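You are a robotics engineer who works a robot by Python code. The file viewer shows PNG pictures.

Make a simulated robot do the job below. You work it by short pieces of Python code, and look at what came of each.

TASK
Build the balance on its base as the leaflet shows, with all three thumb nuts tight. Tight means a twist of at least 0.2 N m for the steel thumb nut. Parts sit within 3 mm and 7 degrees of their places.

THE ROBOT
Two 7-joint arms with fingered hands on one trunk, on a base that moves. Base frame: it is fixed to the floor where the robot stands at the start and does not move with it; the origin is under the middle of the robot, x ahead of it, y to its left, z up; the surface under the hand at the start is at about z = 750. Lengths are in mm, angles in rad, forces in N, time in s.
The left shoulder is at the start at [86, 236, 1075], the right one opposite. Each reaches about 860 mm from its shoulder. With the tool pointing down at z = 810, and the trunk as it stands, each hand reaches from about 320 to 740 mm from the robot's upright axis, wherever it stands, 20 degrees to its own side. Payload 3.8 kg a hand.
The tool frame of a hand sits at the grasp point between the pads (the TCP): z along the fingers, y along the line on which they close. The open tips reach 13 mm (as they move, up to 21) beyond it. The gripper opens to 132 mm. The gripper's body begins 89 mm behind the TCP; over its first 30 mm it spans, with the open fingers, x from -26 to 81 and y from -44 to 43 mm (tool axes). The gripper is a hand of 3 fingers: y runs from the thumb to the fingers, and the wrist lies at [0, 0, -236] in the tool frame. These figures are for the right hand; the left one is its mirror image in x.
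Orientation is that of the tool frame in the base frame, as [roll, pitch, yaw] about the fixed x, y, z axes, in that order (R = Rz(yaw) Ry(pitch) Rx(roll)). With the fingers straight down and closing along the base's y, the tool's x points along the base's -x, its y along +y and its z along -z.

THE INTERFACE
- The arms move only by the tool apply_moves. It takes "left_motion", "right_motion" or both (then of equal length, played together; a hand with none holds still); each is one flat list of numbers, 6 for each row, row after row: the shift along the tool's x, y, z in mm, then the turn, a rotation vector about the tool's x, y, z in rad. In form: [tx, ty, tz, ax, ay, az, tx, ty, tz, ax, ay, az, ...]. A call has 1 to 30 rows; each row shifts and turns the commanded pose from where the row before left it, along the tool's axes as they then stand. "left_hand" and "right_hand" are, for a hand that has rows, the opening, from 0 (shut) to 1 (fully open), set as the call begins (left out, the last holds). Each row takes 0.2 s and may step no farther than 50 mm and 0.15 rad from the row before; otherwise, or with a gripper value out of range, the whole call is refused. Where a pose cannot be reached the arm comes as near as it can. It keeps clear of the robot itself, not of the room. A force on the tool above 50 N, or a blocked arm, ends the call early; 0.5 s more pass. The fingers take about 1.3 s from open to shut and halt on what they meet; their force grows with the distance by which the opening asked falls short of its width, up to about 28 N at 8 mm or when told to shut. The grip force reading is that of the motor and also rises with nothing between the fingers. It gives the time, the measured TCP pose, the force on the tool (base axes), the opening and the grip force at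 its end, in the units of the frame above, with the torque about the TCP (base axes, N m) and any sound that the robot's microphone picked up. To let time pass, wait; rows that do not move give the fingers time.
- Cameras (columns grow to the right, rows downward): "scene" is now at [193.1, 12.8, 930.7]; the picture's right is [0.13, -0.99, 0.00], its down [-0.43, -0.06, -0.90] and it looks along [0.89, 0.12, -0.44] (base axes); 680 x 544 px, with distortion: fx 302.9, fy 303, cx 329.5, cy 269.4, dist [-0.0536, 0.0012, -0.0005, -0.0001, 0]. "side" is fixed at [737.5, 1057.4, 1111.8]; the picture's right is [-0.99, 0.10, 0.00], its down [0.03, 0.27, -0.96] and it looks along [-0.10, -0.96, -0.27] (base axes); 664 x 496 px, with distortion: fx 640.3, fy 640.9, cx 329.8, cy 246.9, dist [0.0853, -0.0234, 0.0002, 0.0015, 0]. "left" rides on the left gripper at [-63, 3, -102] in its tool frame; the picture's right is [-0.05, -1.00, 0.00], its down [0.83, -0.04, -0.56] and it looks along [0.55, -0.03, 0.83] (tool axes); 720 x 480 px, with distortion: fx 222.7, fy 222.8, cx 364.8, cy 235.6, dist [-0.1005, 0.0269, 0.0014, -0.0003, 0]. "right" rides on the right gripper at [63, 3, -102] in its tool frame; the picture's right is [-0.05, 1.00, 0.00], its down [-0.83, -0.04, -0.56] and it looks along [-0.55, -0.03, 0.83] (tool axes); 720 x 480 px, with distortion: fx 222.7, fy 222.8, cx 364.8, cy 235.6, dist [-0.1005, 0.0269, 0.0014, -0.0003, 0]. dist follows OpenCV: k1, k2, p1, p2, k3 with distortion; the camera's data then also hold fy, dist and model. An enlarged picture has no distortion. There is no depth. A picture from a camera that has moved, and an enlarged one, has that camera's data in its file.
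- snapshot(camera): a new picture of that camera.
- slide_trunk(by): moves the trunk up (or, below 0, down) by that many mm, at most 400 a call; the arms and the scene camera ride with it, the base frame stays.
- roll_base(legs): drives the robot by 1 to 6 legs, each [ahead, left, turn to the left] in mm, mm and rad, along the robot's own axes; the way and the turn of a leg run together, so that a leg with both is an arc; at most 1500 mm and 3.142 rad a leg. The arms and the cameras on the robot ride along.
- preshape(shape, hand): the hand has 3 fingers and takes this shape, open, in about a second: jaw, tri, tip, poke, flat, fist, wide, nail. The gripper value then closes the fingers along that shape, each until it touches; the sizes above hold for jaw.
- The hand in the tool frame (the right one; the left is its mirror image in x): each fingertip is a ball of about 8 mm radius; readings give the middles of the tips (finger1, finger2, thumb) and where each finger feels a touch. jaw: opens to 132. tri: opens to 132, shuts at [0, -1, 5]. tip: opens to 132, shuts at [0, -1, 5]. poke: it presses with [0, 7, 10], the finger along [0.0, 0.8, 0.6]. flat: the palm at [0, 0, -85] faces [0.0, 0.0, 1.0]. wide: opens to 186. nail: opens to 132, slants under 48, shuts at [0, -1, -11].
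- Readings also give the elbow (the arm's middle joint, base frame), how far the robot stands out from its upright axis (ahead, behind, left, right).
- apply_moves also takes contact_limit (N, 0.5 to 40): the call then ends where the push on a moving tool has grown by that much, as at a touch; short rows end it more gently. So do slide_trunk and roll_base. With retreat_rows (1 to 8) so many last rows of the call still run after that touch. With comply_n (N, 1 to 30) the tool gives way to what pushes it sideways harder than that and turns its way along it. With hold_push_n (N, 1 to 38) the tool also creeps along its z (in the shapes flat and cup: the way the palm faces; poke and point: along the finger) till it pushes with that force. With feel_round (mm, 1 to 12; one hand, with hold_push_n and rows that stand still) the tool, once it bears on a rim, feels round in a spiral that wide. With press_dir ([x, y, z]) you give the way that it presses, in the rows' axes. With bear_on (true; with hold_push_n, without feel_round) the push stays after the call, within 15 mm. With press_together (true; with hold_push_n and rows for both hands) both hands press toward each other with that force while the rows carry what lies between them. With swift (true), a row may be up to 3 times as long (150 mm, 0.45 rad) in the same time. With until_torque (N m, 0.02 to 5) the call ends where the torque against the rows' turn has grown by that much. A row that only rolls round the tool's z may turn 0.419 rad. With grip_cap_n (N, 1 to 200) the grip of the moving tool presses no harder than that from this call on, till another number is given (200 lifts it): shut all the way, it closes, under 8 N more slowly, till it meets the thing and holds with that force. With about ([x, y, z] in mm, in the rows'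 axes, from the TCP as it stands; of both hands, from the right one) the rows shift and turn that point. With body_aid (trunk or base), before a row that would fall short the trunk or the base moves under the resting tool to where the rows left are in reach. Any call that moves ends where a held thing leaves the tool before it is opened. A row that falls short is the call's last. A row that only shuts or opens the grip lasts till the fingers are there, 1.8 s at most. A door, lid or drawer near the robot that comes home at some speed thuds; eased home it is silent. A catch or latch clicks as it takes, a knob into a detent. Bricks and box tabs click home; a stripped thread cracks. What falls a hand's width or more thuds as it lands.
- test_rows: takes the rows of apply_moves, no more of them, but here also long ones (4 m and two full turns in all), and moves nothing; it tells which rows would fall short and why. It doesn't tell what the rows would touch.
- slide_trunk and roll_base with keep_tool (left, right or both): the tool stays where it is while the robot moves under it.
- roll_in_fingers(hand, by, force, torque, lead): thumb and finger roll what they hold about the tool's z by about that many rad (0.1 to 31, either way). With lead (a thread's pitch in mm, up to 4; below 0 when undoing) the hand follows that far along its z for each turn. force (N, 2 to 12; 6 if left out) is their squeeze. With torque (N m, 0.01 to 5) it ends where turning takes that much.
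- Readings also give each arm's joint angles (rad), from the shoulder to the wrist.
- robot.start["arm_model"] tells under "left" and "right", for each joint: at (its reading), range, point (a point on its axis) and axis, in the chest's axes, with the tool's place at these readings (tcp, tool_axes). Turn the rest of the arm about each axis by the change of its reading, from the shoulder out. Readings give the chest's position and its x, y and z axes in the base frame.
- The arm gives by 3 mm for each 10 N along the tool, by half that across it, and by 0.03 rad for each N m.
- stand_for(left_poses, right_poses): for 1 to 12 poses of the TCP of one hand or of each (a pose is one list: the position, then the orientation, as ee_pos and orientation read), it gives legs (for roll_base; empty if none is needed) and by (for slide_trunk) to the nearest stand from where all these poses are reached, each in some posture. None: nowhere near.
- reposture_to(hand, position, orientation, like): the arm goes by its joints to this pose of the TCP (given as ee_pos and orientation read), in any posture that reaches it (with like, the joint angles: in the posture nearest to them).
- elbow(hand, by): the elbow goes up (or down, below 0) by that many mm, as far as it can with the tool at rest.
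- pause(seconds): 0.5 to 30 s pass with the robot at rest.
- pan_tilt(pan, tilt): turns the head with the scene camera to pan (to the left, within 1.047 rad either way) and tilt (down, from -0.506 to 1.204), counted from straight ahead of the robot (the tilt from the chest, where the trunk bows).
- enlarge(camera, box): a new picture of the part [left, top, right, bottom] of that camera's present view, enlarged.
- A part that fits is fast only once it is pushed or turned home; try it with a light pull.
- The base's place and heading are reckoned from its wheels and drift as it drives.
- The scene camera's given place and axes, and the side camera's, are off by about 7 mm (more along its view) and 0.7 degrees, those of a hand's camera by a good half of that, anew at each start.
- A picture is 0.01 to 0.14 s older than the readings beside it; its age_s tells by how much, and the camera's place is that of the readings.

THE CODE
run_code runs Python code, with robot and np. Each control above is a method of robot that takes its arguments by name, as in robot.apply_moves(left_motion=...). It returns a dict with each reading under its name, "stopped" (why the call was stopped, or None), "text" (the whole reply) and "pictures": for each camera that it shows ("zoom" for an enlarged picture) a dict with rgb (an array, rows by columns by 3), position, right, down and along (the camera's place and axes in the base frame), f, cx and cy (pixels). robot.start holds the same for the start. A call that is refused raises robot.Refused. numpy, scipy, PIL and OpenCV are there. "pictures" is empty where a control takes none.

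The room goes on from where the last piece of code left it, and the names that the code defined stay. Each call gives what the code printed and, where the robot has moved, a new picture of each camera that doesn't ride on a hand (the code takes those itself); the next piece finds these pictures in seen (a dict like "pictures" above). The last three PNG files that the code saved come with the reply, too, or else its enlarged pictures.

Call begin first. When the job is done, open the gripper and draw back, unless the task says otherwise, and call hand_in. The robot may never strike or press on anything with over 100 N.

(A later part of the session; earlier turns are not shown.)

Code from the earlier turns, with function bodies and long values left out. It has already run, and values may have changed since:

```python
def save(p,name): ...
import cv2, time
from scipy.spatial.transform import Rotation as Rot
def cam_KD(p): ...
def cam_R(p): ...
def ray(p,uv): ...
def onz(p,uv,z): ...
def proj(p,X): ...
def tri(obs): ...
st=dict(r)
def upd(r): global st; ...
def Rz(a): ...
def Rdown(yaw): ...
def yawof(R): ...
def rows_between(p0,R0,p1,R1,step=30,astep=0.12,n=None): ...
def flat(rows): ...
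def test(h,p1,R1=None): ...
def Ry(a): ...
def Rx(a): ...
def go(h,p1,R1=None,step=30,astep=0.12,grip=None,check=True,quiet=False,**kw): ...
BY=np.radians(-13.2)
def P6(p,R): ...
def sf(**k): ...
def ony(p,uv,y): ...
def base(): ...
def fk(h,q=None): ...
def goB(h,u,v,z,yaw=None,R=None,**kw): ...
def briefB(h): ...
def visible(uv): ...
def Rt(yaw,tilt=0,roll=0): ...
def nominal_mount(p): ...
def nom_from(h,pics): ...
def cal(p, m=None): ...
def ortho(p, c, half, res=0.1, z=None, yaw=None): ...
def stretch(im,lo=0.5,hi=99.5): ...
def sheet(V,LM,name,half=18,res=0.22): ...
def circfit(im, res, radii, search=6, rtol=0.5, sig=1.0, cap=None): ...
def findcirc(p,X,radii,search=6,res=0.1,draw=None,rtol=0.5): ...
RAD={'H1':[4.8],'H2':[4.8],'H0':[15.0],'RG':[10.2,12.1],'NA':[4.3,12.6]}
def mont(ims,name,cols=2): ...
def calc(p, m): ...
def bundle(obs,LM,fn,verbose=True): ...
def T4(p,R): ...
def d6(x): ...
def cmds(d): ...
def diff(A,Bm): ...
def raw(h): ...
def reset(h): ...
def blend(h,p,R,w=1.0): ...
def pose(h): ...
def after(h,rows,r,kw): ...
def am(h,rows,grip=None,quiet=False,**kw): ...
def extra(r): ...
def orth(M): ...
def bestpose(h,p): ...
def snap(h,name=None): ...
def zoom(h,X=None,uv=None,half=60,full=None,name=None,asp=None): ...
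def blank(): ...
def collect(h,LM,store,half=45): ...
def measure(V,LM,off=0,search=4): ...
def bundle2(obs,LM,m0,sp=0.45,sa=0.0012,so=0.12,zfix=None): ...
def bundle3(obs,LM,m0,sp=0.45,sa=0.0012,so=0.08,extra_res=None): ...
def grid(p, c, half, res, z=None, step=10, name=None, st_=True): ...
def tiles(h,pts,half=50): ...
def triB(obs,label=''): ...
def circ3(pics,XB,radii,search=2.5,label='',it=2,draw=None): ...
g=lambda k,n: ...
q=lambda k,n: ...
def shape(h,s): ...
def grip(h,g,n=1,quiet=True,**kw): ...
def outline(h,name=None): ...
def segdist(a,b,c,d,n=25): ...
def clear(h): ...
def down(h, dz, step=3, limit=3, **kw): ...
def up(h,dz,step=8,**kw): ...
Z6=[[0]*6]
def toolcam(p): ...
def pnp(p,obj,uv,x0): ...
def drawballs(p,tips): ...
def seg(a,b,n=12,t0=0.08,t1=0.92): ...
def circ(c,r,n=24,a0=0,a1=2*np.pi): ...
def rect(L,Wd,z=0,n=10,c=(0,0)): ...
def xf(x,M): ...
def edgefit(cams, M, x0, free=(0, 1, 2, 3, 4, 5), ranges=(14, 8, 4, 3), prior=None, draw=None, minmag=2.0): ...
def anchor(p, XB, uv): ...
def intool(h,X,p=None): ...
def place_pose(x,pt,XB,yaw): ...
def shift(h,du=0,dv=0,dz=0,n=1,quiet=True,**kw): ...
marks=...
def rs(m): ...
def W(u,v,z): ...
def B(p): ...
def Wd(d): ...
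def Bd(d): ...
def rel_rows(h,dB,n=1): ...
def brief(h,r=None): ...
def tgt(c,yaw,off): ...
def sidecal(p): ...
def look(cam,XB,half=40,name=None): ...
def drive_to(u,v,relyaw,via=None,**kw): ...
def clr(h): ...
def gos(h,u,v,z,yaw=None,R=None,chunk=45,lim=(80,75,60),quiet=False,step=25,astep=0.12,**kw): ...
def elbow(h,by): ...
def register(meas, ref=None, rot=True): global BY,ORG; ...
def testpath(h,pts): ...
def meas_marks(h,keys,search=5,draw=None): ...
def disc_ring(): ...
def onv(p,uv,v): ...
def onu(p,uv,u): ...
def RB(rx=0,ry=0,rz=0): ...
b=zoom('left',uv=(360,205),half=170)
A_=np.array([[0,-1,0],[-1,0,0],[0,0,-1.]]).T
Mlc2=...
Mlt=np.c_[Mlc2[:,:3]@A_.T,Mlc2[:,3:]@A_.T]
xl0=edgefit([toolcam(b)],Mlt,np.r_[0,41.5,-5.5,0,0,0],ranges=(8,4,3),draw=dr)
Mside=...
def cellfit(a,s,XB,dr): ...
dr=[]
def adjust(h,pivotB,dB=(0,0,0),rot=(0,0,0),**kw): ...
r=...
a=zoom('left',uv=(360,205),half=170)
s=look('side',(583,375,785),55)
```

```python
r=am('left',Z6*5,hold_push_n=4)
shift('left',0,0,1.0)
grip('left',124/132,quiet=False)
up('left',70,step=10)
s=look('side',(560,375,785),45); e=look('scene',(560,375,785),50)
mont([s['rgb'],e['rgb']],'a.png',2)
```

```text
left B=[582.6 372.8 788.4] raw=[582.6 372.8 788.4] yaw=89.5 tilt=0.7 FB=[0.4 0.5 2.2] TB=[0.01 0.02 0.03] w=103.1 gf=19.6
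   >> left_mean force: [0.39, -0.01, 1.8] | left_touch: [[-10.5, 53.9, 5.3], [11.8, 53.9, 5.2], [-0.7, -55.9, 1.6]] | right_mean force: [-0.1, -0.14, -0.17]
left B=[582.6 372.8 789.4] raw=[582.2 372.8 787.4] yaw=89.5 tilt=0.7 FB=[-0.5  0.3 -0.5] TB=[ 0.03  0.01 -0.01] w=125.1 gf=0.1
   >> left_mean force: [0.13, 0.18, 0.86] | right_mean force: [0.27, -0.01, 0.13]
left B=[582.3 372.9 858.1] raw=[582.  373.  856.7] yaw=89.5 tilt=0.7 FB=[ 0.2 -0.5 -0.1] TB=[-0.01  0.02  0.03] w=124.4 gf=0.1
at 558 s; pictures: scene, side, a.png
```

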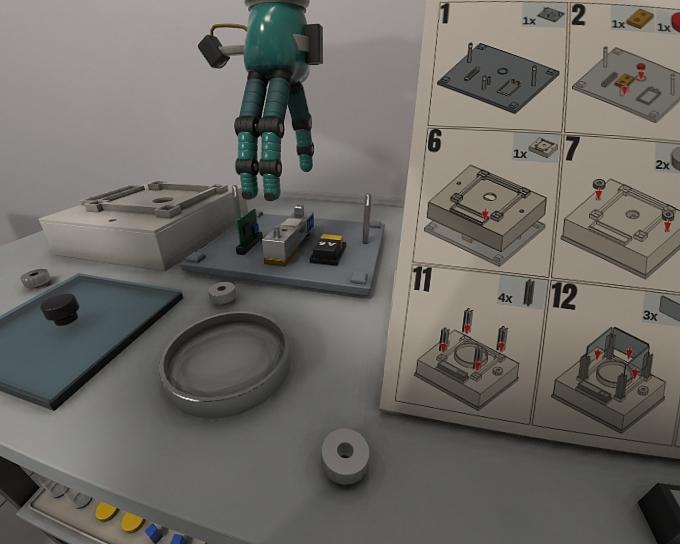

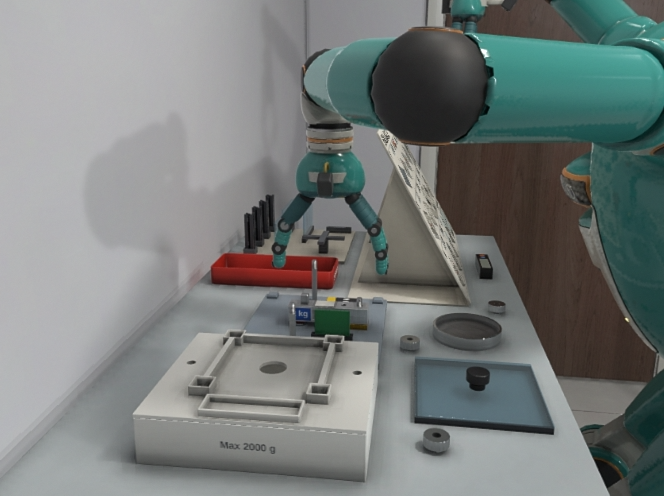

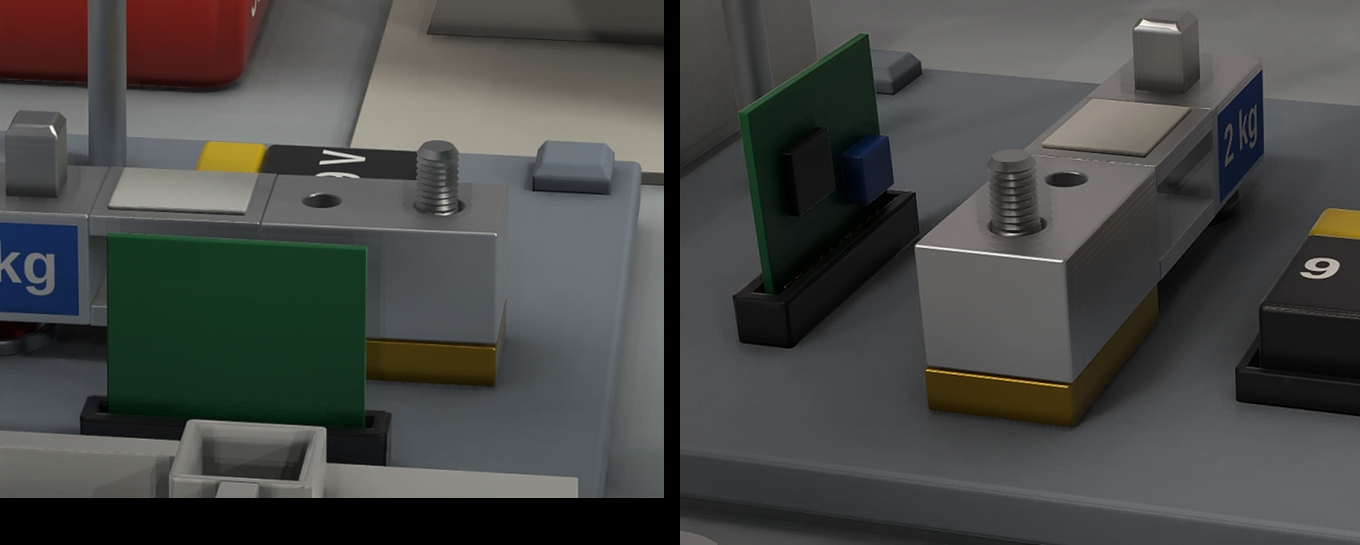

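```python
Ssn=sidecal(robot.snapshot(camera='side')['pictures']['side'])
nC=B(onz(Ssn,(436,434),764)); nB=B(onz(Ssn,(497,303),764)); print(nB,nC)
ims=[]
for X in (marks['NA'],nB,nC):
    ims.append(cv2.resize(look('side',np.array(X)-[0,0,6],18)['rgb'],(440,330),interpolation=cv2.INTER_AREA))
for X in (marks['NA'],nB,nC):
    ims.append(cv2.resize(look('scene',np.array(X)-[0,0,6],36)['rgb'],(440,352),interpolation=cv2.INTER_AREA))
mont(ims,'a.png',3)
```

```text
[341.373 255.543 764.   ] [443.726 629.698 764.   ]
at 558 s; pictures: a.png
```

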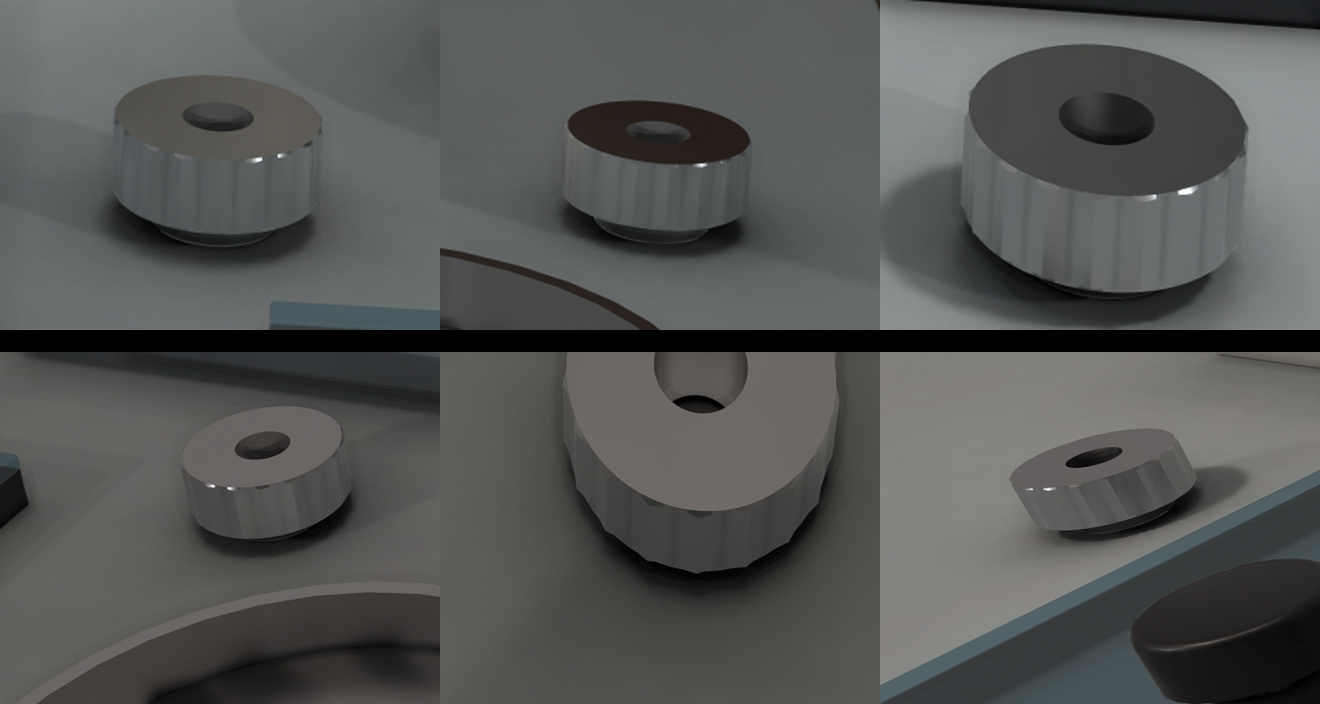

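```python
gos('left',560,400,870,0,quiet=True); shape('left','tip'); grip('left',38/132)
gos('left',480,408,860,0,quiet=True)
gos('left',471,406.5,800,0)
a=zoom('left',uv=(360,185),half=120)
X,rs_,_=findcirc(cal(zoom('left',X=W(*marks['NA']),half=50)),W(*marks['NA']),RAD['NA'],search=3); nA=B(X); print(nA,rs_)
t=tgt(nA,0,(0,1.3)); gos('left',*t,785,0,quiet=True)
r=down('left',785-764.5,step=2,limit=3)
b=zoom('left',uv=(360,215),half=100)
mont([a['rgb'],b['rgb']],'a.png',2)
```

```text
left B=[470.9 406.5 800.1] raw=[469.7 406.6 800.9] yaw=-0.0 tilt=0.0 FB=[ 0.2  0.  -0.1] TB=[-0.02  0.01 -0.02] w=37.5 gf=0.0
   min clearance [382. 178. 177.] now [382. 178. 177.] elbow [ 423.  696. 1096.]
[470.806 407.704 763.882] [ 4.353 12.546]
left B=[470.9 406.4 764.6] raw=[471.9 406.8 765.2] yaw=-0.0 tilt=0.0 FB=[ 0.2 -0.1  1.3] TB=[-0.01 -0.01  0.  ] w=37.5 gf=0.0
   >> left_touch: [[-12.2, 25.9, 13.9], -, -]
at 573 s; pictures: scene, side, a.png
```

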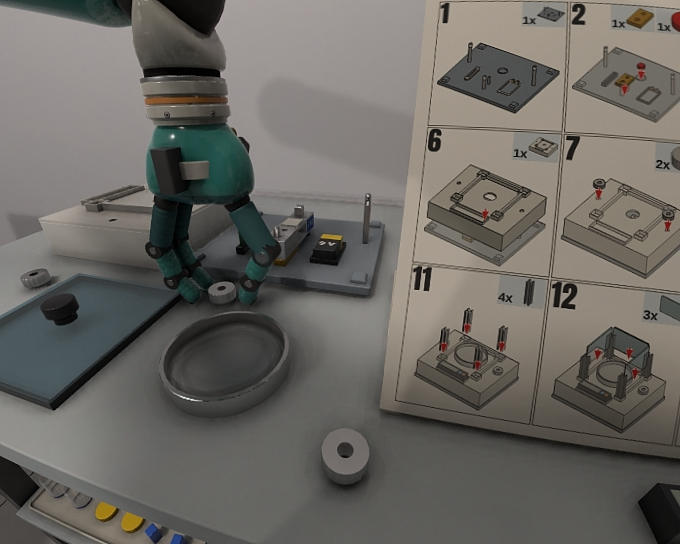

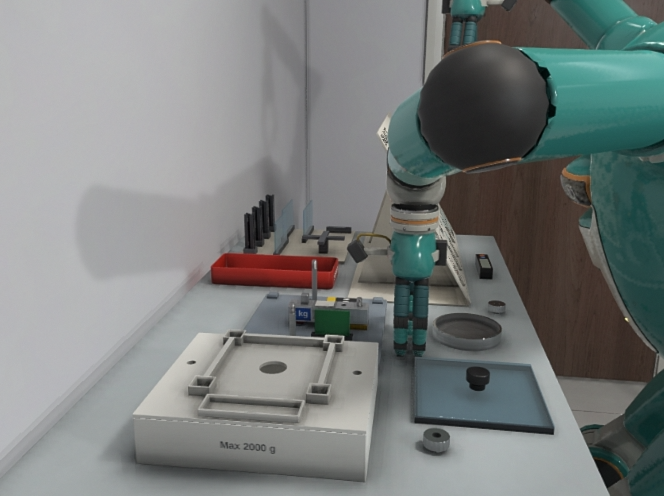

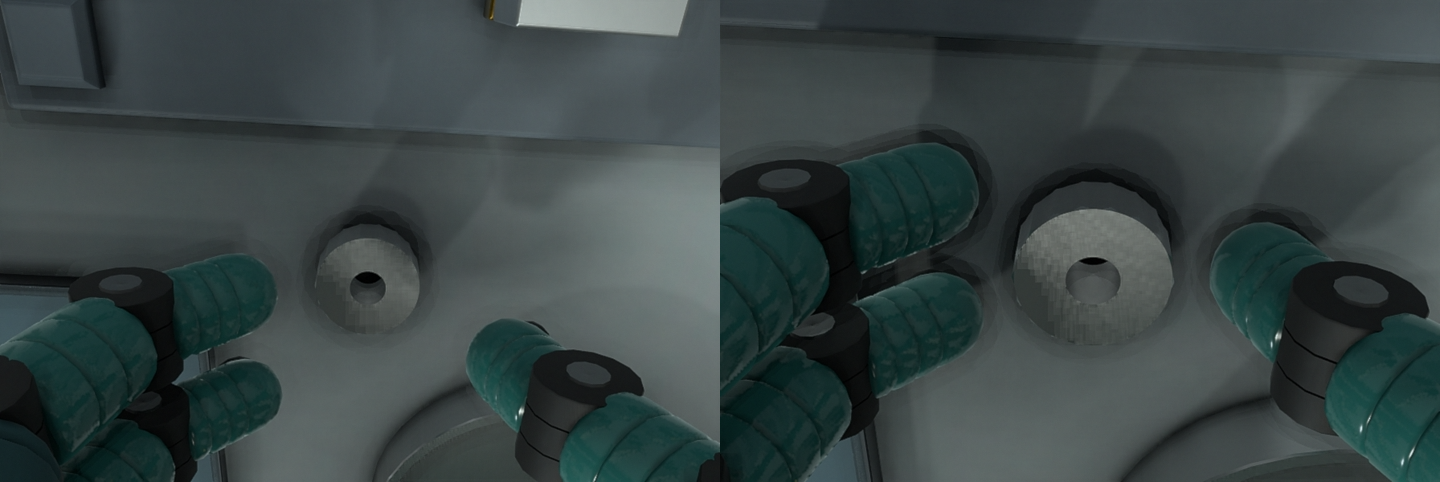

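```python
shift('left',0,0,0.5)
r=grip('left',0,n=4,quiet=False,grip_cap_n=10); print(st['left_fingertips'])
up('left',70,step=10)
gos('left',540.8,373.7,835,0,step=12,chunk=100,quiet=True)
gos('left',540.8,373.7,825.5,0,step=5)
a=zoom('left',uv=(360,205),half=80); s=look('side',(541,375,812),25); e=look('scene',(541,375,812),30)
dr=[]; xn=edgefit([toolcam(a)],np.vstack([circ((0,0,0),12.5,36),circ((0,0,0),4.35,24)]),np.r_[0,1.3,1.2,0,0,0],free=(0,1,2),ranges=(10,5,3),draw=dr)
mont([dr[0],s['rgb'],e['rgb']],'a.png',2)
```

```text
left B=[470.9 406.4 765.1] raw=[471.7 406.7 765.1] yaw=-0.0 tilt=0.1 FB=[-0.1 -0.   0.3] TB=[-0.01 -0.    0.03] w=20.0 gf=10.5
   >> left_mean force: [-0.06, 0.14, 0.68] | left_touch: [[-6.5, 13.9, 5.2], [6.9, 12.7, 5.3], [-1.1, -10.9, 4.3]] | right_mean force: [0.1, -0.18, -0.12]
[[-11.9, 16.7, 5.0], [11.8, 16.8, 5.6], [0.1, -16.7, 2.9]]
left B=[470.9 406.4 835. ] raw=[470.5 407.2 834.5] yaw=-0.0 tilt=0.1 FB=[-0.4 -0.1 -0.1] TB=[ 0.04 -0.    0.01] w=18.2 gf=9.9
   >> left_touch: [[-7.5, 12.7, 4.3], [7.0, 12.5, 4.6], [-1.7, -10.3, 4.4]]
left B=[540.7 373.6 825.5] raw=[539.5 372.9 825. ] yaw=-0.0 tilt=0.1 FB=[ 0.6 -0.9 -0.3] TB=[ 0.02 -0.01 -0.04] w=17.7 gf=10.1
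   min clearance [369. 143. 137.] now [369. 143. 137.] elbow [ 459.  661. 1083.]
edgefit [-1.67  2.5  -0.52] [0. 0. 0.] med res 0.53 px n 58
at 579 s; pictures: scene, side, a.png
```

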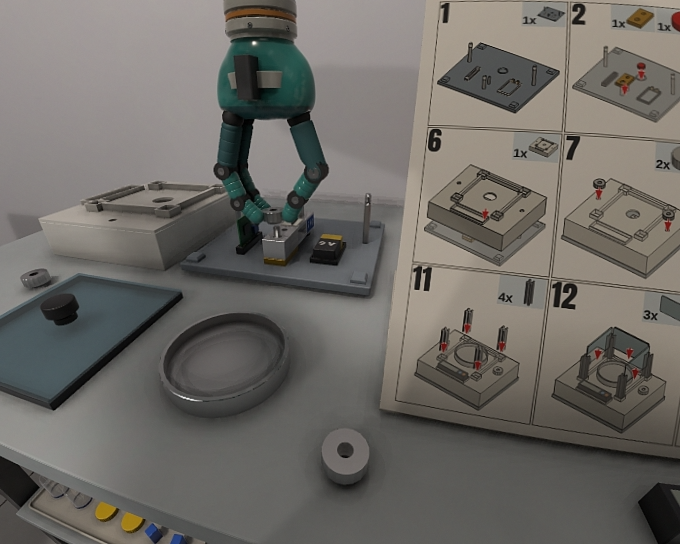

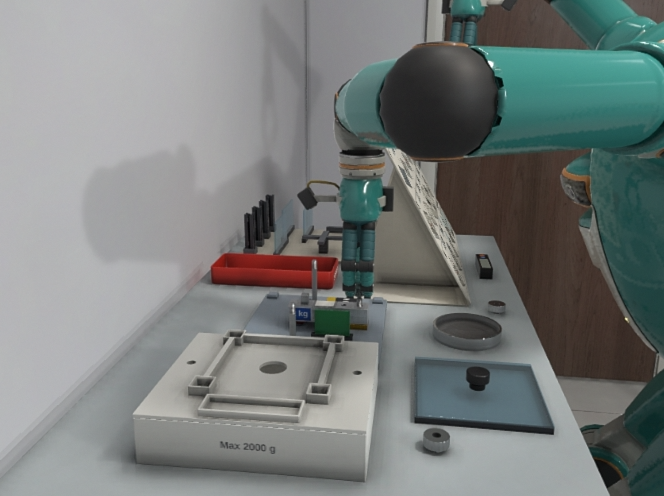

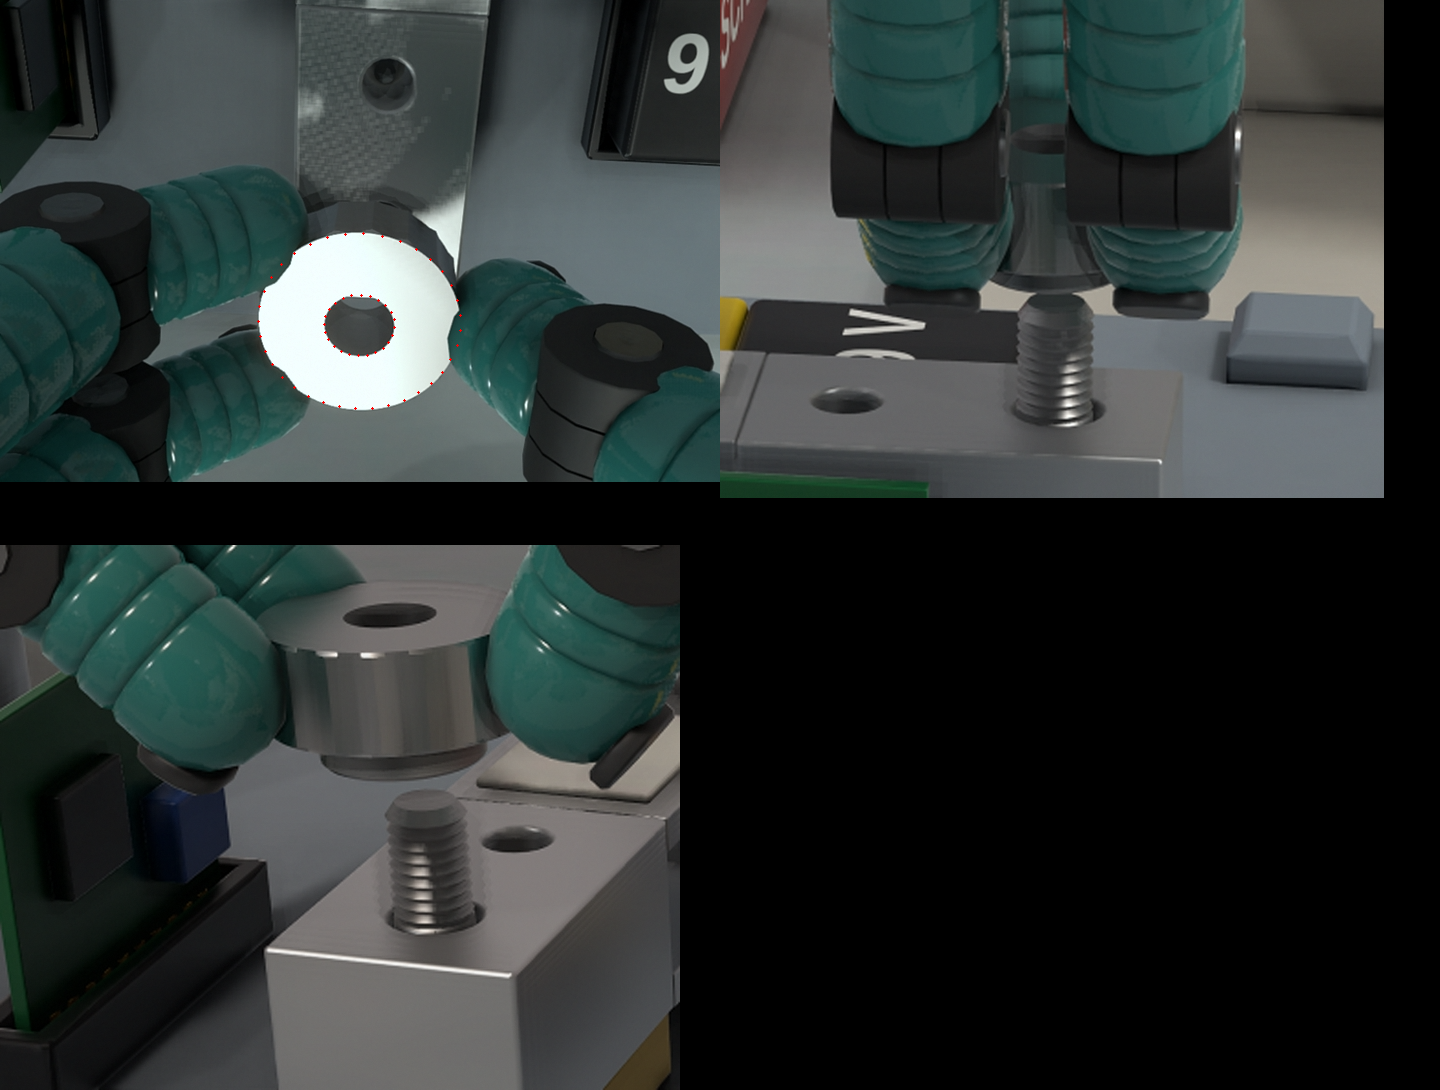

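```python
shift('left',0.4,-1.8,-1.5)
r=down('left',8,step=0.5,limit=3)
s=look('side',(541,375,808),25); e=look('scene',(541,375,808),30)
mont([s['rgb'],e['rgb']],'a.png',2)
```

```text
left B=[541.1 371.9 816. ] raw=[541.9 372.6 816.5] yaw=-0.0 tilt=0.0 FB=[-2.4  0.2  1.5] TB=[0.01 0.03 0.03] w=17.4 gf=9.7
   >> left_touch: [[-8.4, 11.9, 5.2], [7.1, 13.2, 5.7], [-0.1, -11.2, 4.8]]
at 583 s; pictures: scene, side, a.png
```

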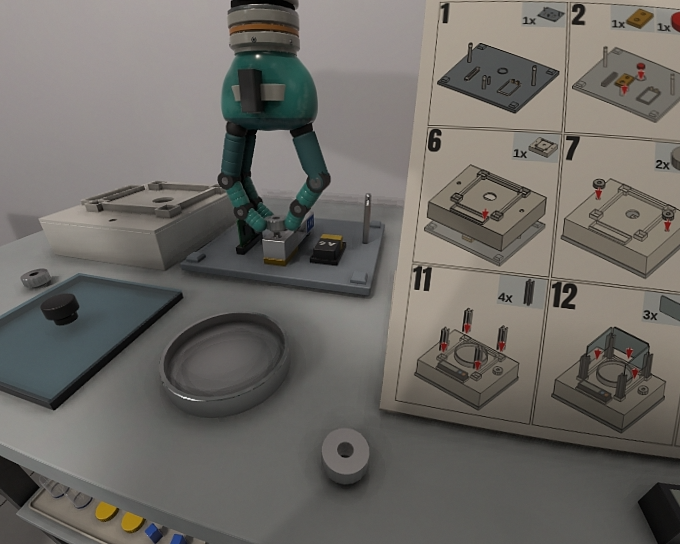

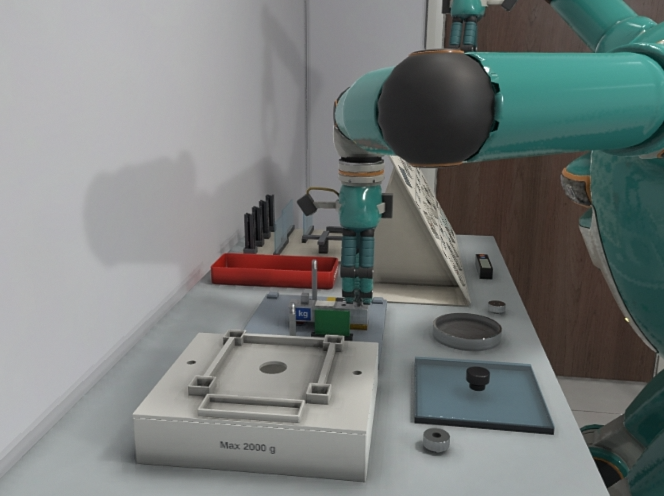

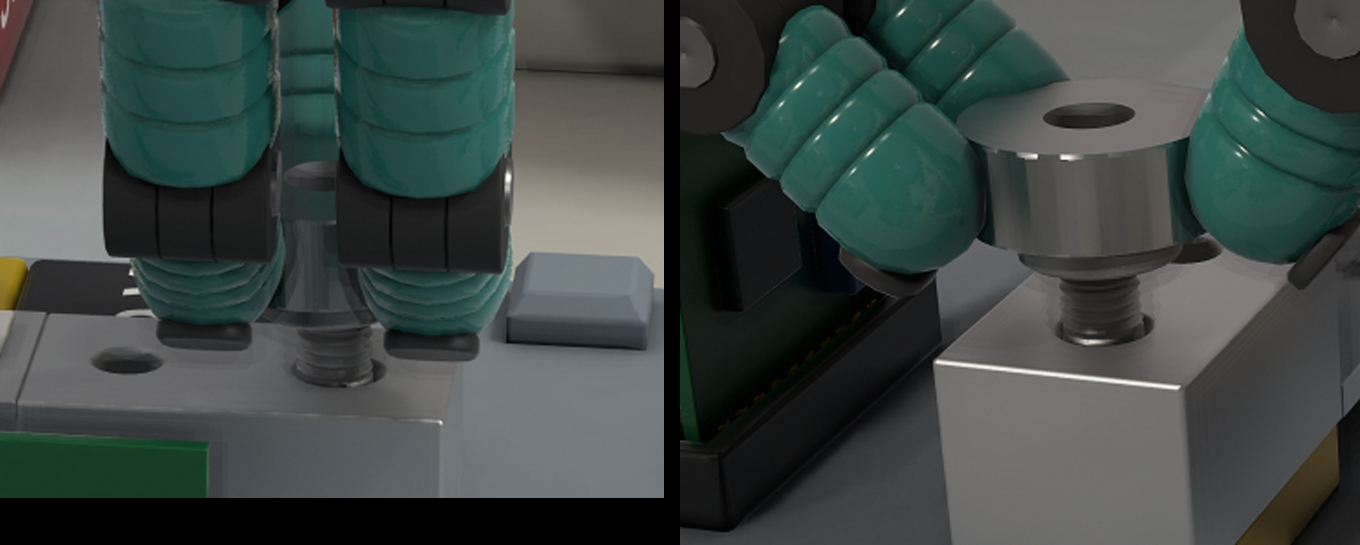

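```python
shift('left',-0.6,0,0)
r=am('left',Z6*6,hold_push_n=2)
e0=look('scene',(541,375,805),30)
def roll(h,**k):
    r=upd(robot.roll_in_fingers(hand=h,**k)); reset(h); brief(h,r); extra(r); return r
r=roll('left',by=3.0,force=6,lead=1.25,torque=0.25); print(st['left_fingertips'])
e=look('scene',(541,375,805),30)
mont([e0['rgb'],e['rgb']],'a.png',2)
```

```text
left B=[540.6 371.4 812.5] raw=[540.6 371.4 812.5] yaw=-0.2 tilt=0.0 FB=[-2.6 -0.6  2.7] TB=[0.03 0.04 0.  ] w=17.5 gf=10.3
   >> left_mean force: [-1.89, 0.56, 0.24] | left_touch: [[-8.2, 11.7, 4.4], [7.5, 12.3, 5.2], [-0.8, -11.3, 3.6]] | right_mean force: [0.06, 0.07, 0.09]
left B=[541.4 373.8 812.5] raw=[541.4 373.8 812.5] yaw=-52.0 tilt=0.3 FB=[-0.5  0.3 -0.7] TB=[0.01 0.01 0.02] w=26.7 gf=0.1
   >> left_mean force: [0.2, 0.32, 0.07] | right_mean force: [-0.19, -0.03, -0.14] | fingers rolled: 3.002 | strokes: 4
[[-12.4, 21.3, 5.1], [12.5, 22.1, 6.2], [0.0, -23.0, 3.8]]
at 608 s; pictures: scene, side, a.png
```

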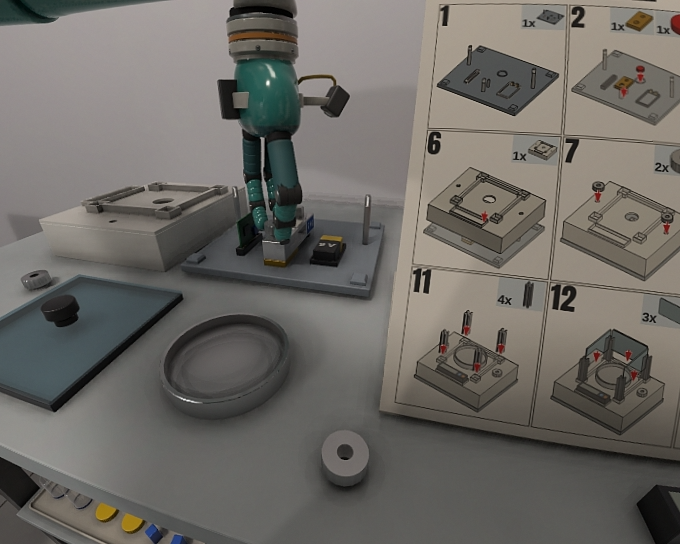

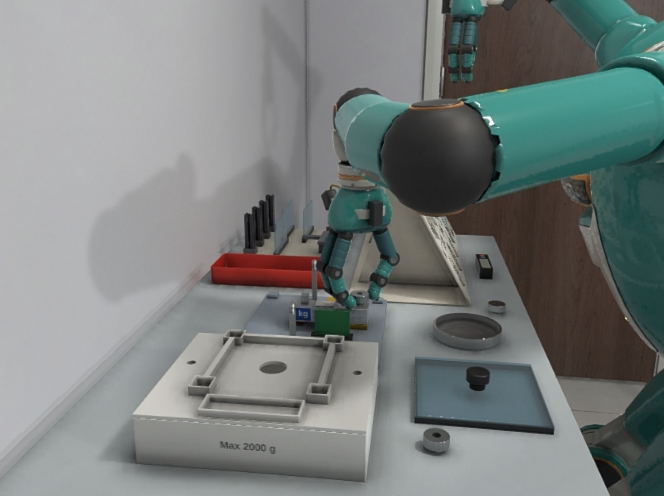

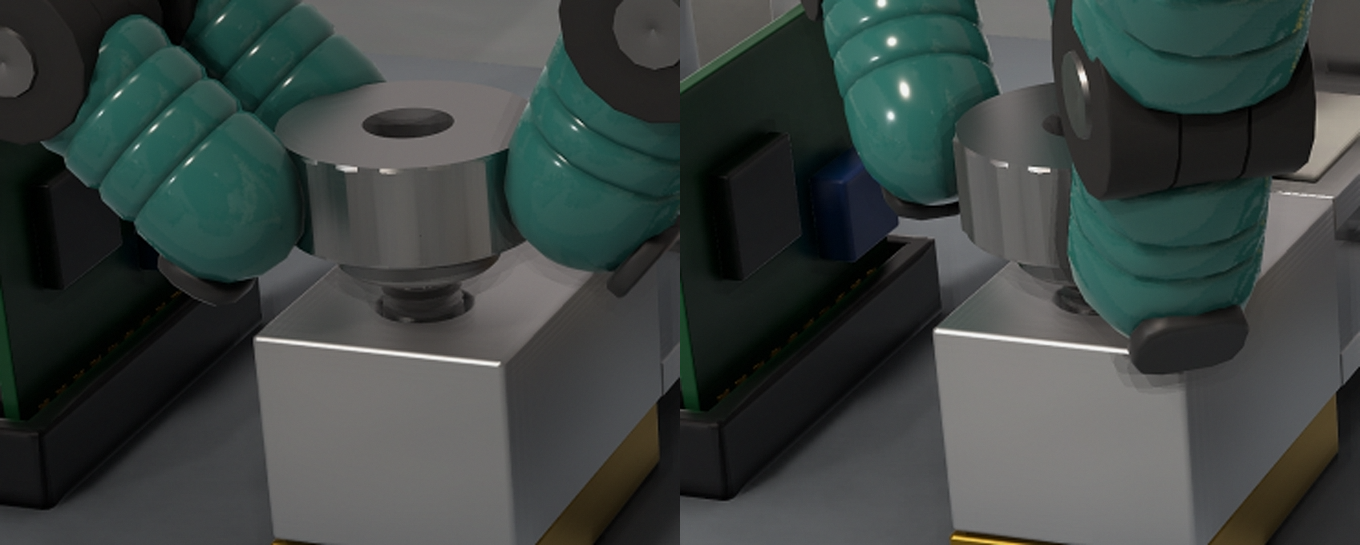

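```python
def recenter(h,c,yaw,z=None,off=2.0,open_=33):
    grip(h,open_/132)
    p,R=pose(h); z=B(p)[2] if z is None else z
    y0=np.degrees(yawof(R)-BY); y0=yaw+((y0-yaw+180)%360-180)
    n=int(max(1,np.ceil(abs(yaw-y0)/25)))
    for i in range(1,n+1):
        yy=y0+(yaw-y0)*i/n; t=tgt(c,yy,(0,off)); r=goB(h,t[0],t[1],z,yy,quiet=True,check=False)
    brief(h)
recenter('left',(540.8,374.6),25,z=812.6)
r=roll('left',by=12.0,force=6,lead=1.25,torque=0.3)
e=look('scene',(541,375,802),30); s=look('side',(541,375,802),25)
mont([e['rgb'],s['rgb']],'a.png',2)
```

```text
left B=[541.6 372.8 812.6] raw=[541.5 372.8 812.8] yaw=25.0 tilt=0.4 FB=[-0.3  0.2  0.6] TB=[0.01 0.02 0.  ] w=31.6 gf=0.1
left B=[538.7 375.  809.8] raw=[538.7 375.  809.8] yaw=-122.5 tilt=0.1 FB=[-0.  -0.4  1.1] TB=[-0.    0.02  0.01] w=25.6 gf=0.1
   >> left_mean force: [-0.11, 0.14, -0.15] | right_mean force: [-0.12, 0.07, 0.04] | fingers rolled: 12.008 | strokes: 5
at 651 s; pictures: scene, side, a.png
```

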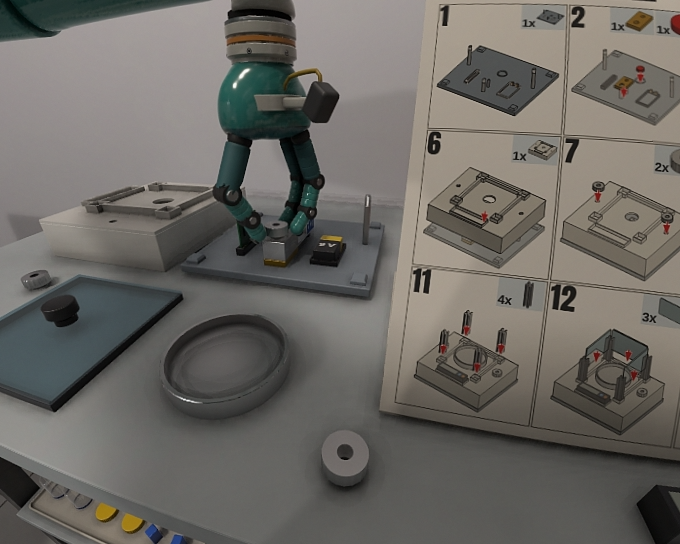

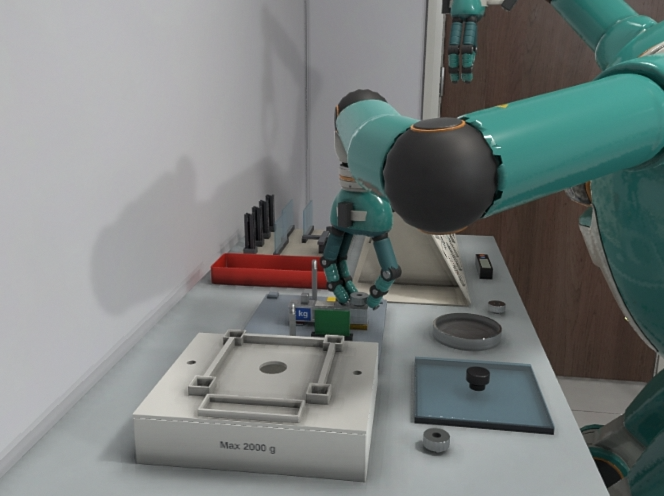

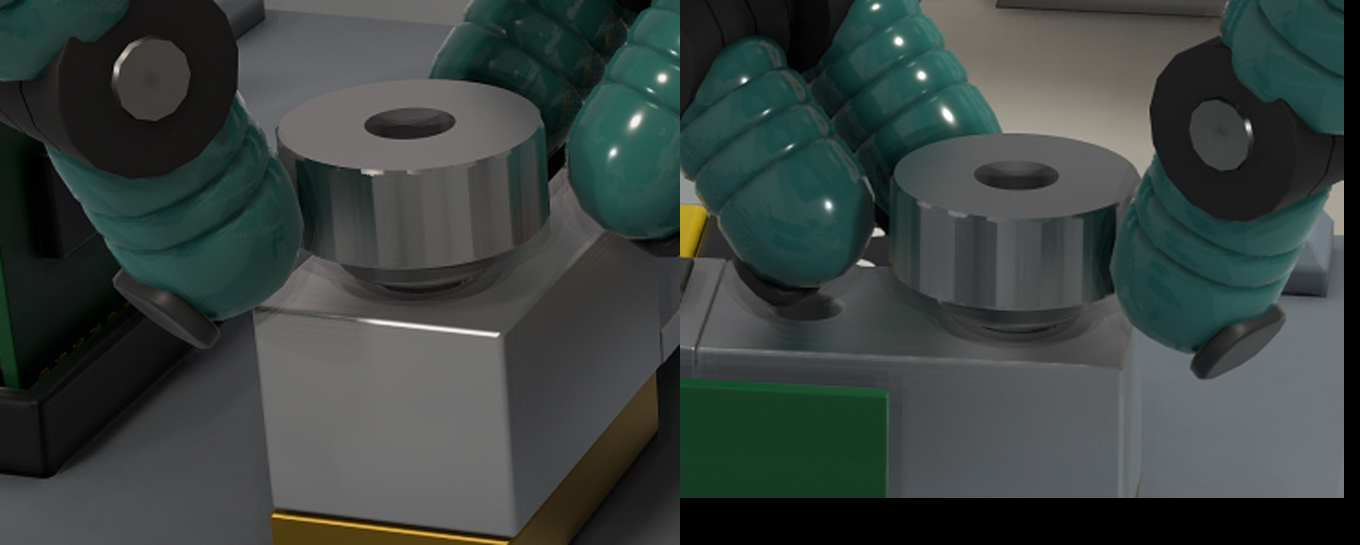

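```python
def turn_rows(ang,step,c=(0,2.3),pitch=1.25):
    n=int(np.ceil(abs(ang)/step)); a=ang/n; cv=np.array([c[0],c[1],0.]); d=cv-Rz(a)@cv; d[2]=pitch*a/2/np.pi
    return [list(d)+[0,0,a]]*n
def stroke(h,c,yaw0,z,ang=1.5,step=0.1,tq=0.15,cap=18):
    recenter(h,c,yaw0,z=z,off=2.2)
    r=grip(h,0,n=4,grip_cap_n=cap); print('  gripped',st[h+'_grip_width'],st[h+'_grip_force'],st[h+'_force'],st[h+'_torque'])
    r=am(h,turn_rows(ang,step),until_torque=tq)
    return r
for i in range(5):
    r=stroke('left',(540.8,374.6),45,810.0)
    if r['stopped']: break
e=look('scene',(541,375,802),30,name='a.png')
```

```text
left B=[542.3 373.  810. ] raw=[541.9 372.9 809.9] yaw=45.0 tilt=0.3 FB=[-0.1  0.1  0.2] TB=[-0.03  0.01  0.  ] w=32.6 gf=0.0
  gripped 17.1 14.9 [-0.1, 0.1, 0.8] [0.03, 0.06, 0.03]
left B=[539.3 372.9 809.6] raw=[540.  372.6 809.1] yaw=-41.0 tilt=0.3 FB=[ 2.3 -0.4  0.1] TB=[ 0.01 -0.03  0.02] w=15.8 gf=17.8
   >> left_touch: [[-7.9, 12.6, 6.1], [7.6, 11.3, 4.8], [1.3, -11.5, 4.0]]
left B=[542.4 373.  810. ] raw=[542.6 372.8 810.6] yaw=45.0 tilt=0.1 FB=[-0.6 -0.6 -0.1] TB=[ 0.01 -0.04 -0.02] w=32.3 gf=0.1
  gripped 16.5 17.7 [0.8, -0.7, -0.5] [0.01, 0.0, 0.02]
left B=[539.2 372.9 809.7] raw=[540.2 372.  810.7] yaw=-40.9 tilt=0.3 FB=[ 1.5 -2.4 -0.3] TB=[ 0.03 -0.04  0.01] w=16.9 gf=18.2
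   >> left_touch: [[-7.3, 11.9, 5.4], [8.1, 12.1, 6.4], [0.5, -11.0, 4.0]]
left B=[542.4 373.  810.1] raw=[543.2 372.7 811.6] yaw=45.0 tilt=0.2 FB=[-0.5  0.2  0.6] TB=[ 0.    0.04 -0.02] w=33.4 gf=0.0
  gripped 17.9 15.9 [0.6, -1.5, -0.3] [-0.01, 0.04, -0.02]
left B=[539.3 372.9 809.8] raw=[538.8 373.8 809.9] yaw=-40.9 tilt=0.3 FB=[-2.5 -0.7  0.1] TB=[-0.01  0.01  0.  ] w=18.1 gf=18.0
   >> left_touch: [[-8.3, 13.1, 4.5], [7.1, 11.9, 4.7], [-1.1, -11.7, 3.6]]
left B=[542.4 373.1 810.1] raw=[542.5 373.3 810.9] yaw=45.0 tilt=0.1 FB=[ 0.5 -0.1  0.4] TB=[-0.    0.02  0.01] w=32.7 gf=0.0
  gripped 17.8 18.2 [0.1, -1.8, 0.0] [-0.01, -0.02, 0.0]
left B=[539.2 373.  809.8] raw=[539.9 373.  811.1] yaw=-40.9 tilt=0.3 FB=[-3.2 -0.3 -0.9] TB=[-0.03 -0.05  0.01] w=17.8 gf=17.6
   >> left_touch: [[-8.3, 11.8, 5.3], [9.0, 11.9, 4.8], [-0.5, -10.0, 3.6]]
left B=[542.4 373.1 810.1] raw=[542.7 373.5 811.7] yaw=45.0 tilt=0.3 FB=[ 0.7 -0.7 -0.6] TB=[0.05 0.03 0.01] w=32.6 gf=0.0
  gripped 17.6 12.4 [0.9, -1.1, -0.9] [0.01, 0.01, -0.02]
left B=[539.3 372.9 809.9] raw=[539.8 372.6 811.2] yaw=-40.9 tilt=0.1 FB=[-0.4 -0.8 -0.4] TB=[-0.03  0.02  0.03] w=17.6 gf=18.0
   >> left_touch: [[-8.3, 11.3, 5.2], [8.6, 11.9, 4.2], [-0.2, -10.0, 4.5]]
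at 709 s; pictures: scene, side, a.png
```

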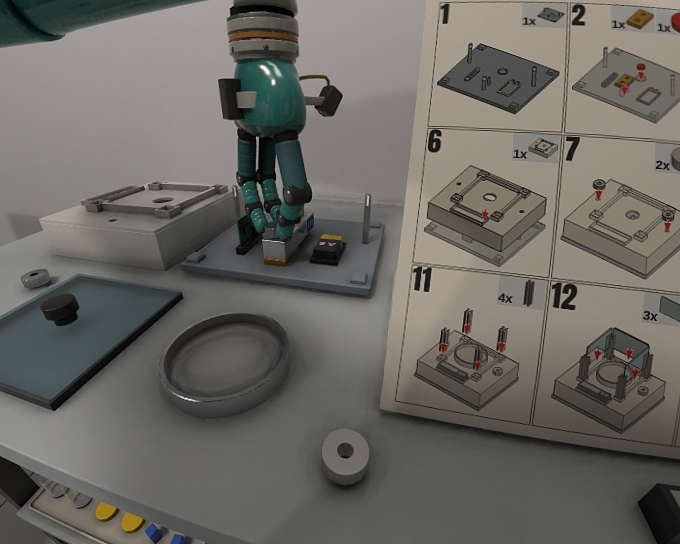

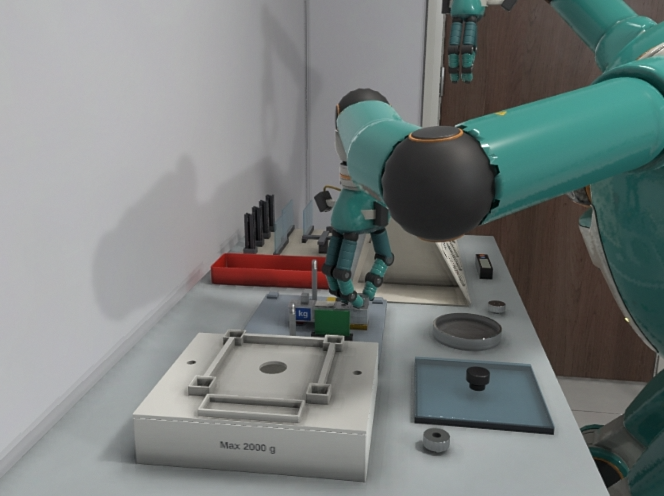

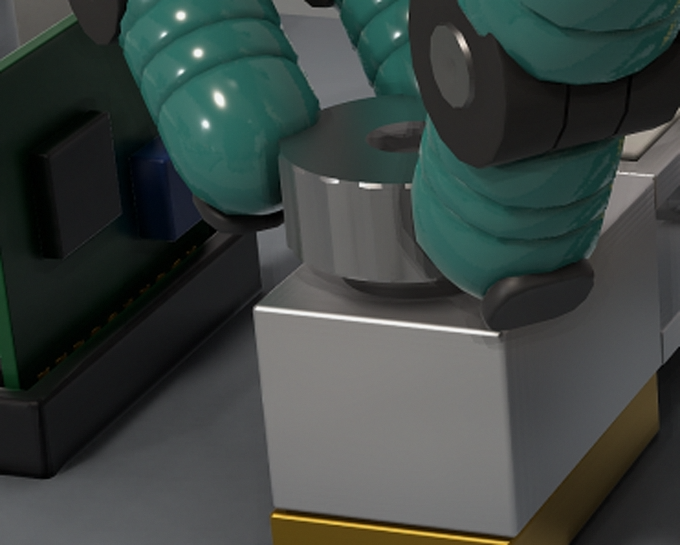

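```python
for i in range(3):
    r=stroke('left',(540.8,374.6),40,808.8,ang=1.4,step=0.07)
    if r['stopped']: break
e=look('scene',(541,375,802),30,name='a.png')
```

```text
left B=[542.3 372.8 808.9] raw=[543.7 371.6 810.5] yaw=40.0 tilt=0.1 FB=[-0.5  0.5  0. ] TB=[-0.01 -0.02  0.  ] w=32.9 gf=0.1
  gripped 16.9 12.2 [-0.2, 1.2, 0.1] [0.0, 0.0, 0.02]
left B=[539.4 372.8 808.7] raw=[540.2 372.4 809.1] yaw=-40.2 tilt=0.1 FB=[ 3.  -4.6  0.2] TB=[-0.02 -0.03  0.01] w=16.9 gf=18.1
   >> left_touch: [[-7.0, 12.0, 5.5], [7.9, 13.1, 4.6], [1.4, -9.8, 3.7]]
left B=[542.2 372.9 808.9] raw=[542.  372.4 809.5] yaw=40.0 tilt=0.1 FB=[-1.6  0.6  0.1] TB=[ 0.02 -0.01  0.04] w=32.5 gf=0.0
  gripped 17.7 12.7 [-0.4, -0.9, 0.9] [0.03, 0.02, 0.01]
left B=[539.3 373.  808.6] raw=[539.9 373.8 809.3] yaw=-40.2 tilt=0.2 FB=[ 0.6  2.3 -0.5] TB=[ 0.03 -0.04  0.02] w=18.5 gf=17.2
   >> left_touch: [[-7.4, 14.0, 5.1], [7.3, 13.0, 5.2], [-0.9, -10.2, 3.4]]
left B=[542.1 372.8 808.9] raw=[540.9 371.8 810.3] yaw=40.0 tilt=0.2 FB=[ 0.5  0.  -0.1] TB=[-0.    0.01  0.  ] w=33.8 gf=0.1
  gripped 18.8 12.6 [-1.5, 0.4, 0.6] [0.0, -0.02, -0.01]
left B=[538.1 373.2 809.4] raw=[538.1 373.2 809.4] yaw=-31.6 tilt=0.4 FB=[-1.2  2.2 -0.4] TB=[ 0.   -0.02  0.1 ] w=17.8 gf=18.1 STOP
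   >> left_touch: [[-8.3, 13.9, 4.9], [7.5, 10.4, 4.0], [-0.7, -10.2, 2.6]] | stopped in row 19 (left hand): the torque grew by the amount asked; the commanded pose is now the measured one
at 746 s; pictures: scene, side, a.png
```

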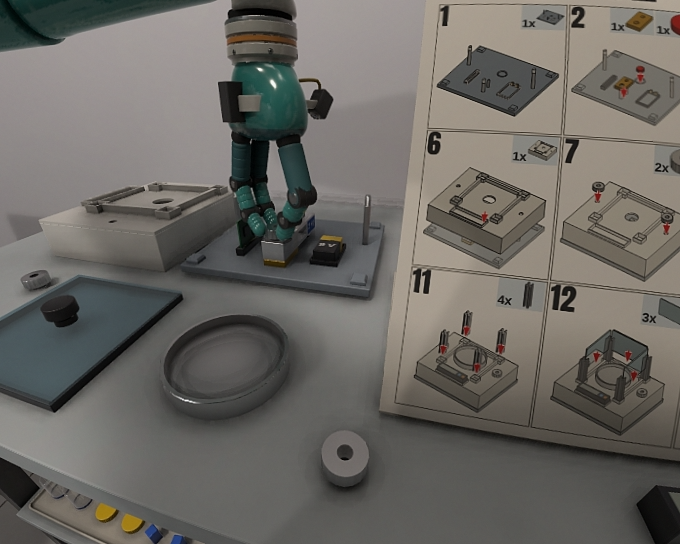

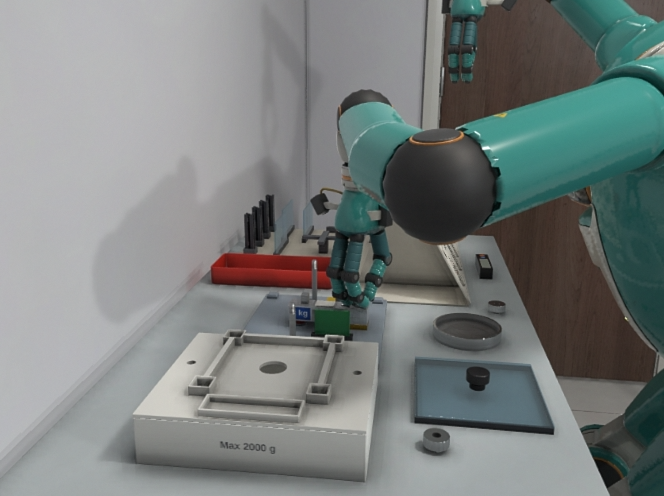

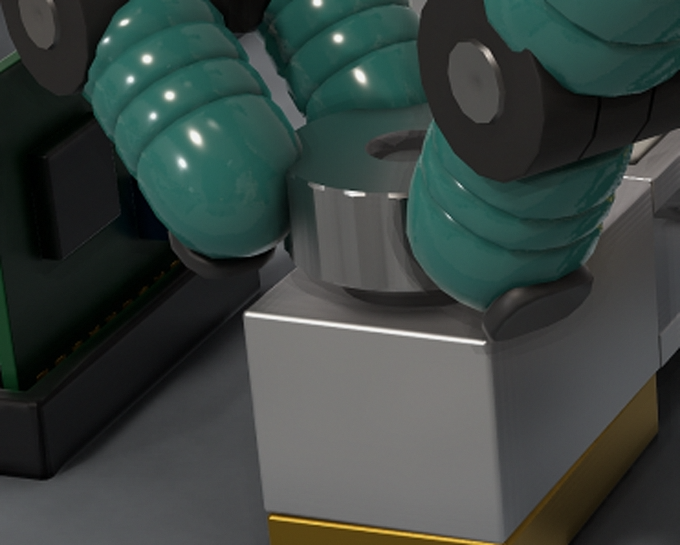

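```python
recenter('left',(540.8,374.6),0,z=810)
up('left',45,step=10); grip('left',90/132)
def cell_meas(dr=None):
    f=snap('left'); a=zoom('left',X=W(590,375,794),half=130,full=f)
    M=np.vstack([seg((20,-12.7,0),(97.4,-12.7,0),20),seg((20,12.7,0),(97.4,12.7,0),20),circ((22,0,0),3.7),seg((97.4,-12.7,0),(97.4,12.7,0),6)])
    x=edgefit([cal(a)],M,np.r_[W(540.8,375,793.7),0,0,BY],free=(0,1,5),ranges=(14,6,3),draw=dr)
    nt=B(findcirc(cal(zoom('left',X=W(540.8,375,807.5),half=45,full=f)),W(540.8,375,807.5),RAD['NA'],search=3)[0])
    yaw=x[5]-BY; o=B(x[:3]); print('hole',o.round(2),'yaw',np.degrees(yaw).round(2),'peg',(o[:2]+76*np.array([np.cos(yaw),np.sin(yaw)])).round(2),'nut',nt.round(2))
    return a
gos('left',575,375,860,0,quiet=True)
dr=[]; a=cell_meas(dr); print('slot',B(onz(cal(a),(100,100),772))[:0]); mont(dr,'a.png',1)
```

```text
left B=[540.7 372.7 810.2] raw=[540.5 372.9 810.7] yaw=-0.1 tilt=0.4 FB=[-0.4 -0.7  0.3] TB=[0.01 0.02 0.01] w=32.7 gf=0.2
left B=[540.3 372.9 855.1] raw=[539.1 373.3 854.5] yaw=-0.1 tilt=0.3 FB=[ 0.1  0.  -0.1] TB=[-0.05 -0.01 -0.02] w=32.7 gf=0.1
edgefit [611.2  241.05 793.7 ] [  0.     0.   -15.38] med res 0.39 px n 70
hole [540.34 374.81 793.7 ] yaw -2.07 peg [616.29 372.07] nut [540.35 374.14 807.5 ]
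slot []
at 753 s; pictures: scene, side, a.png
```

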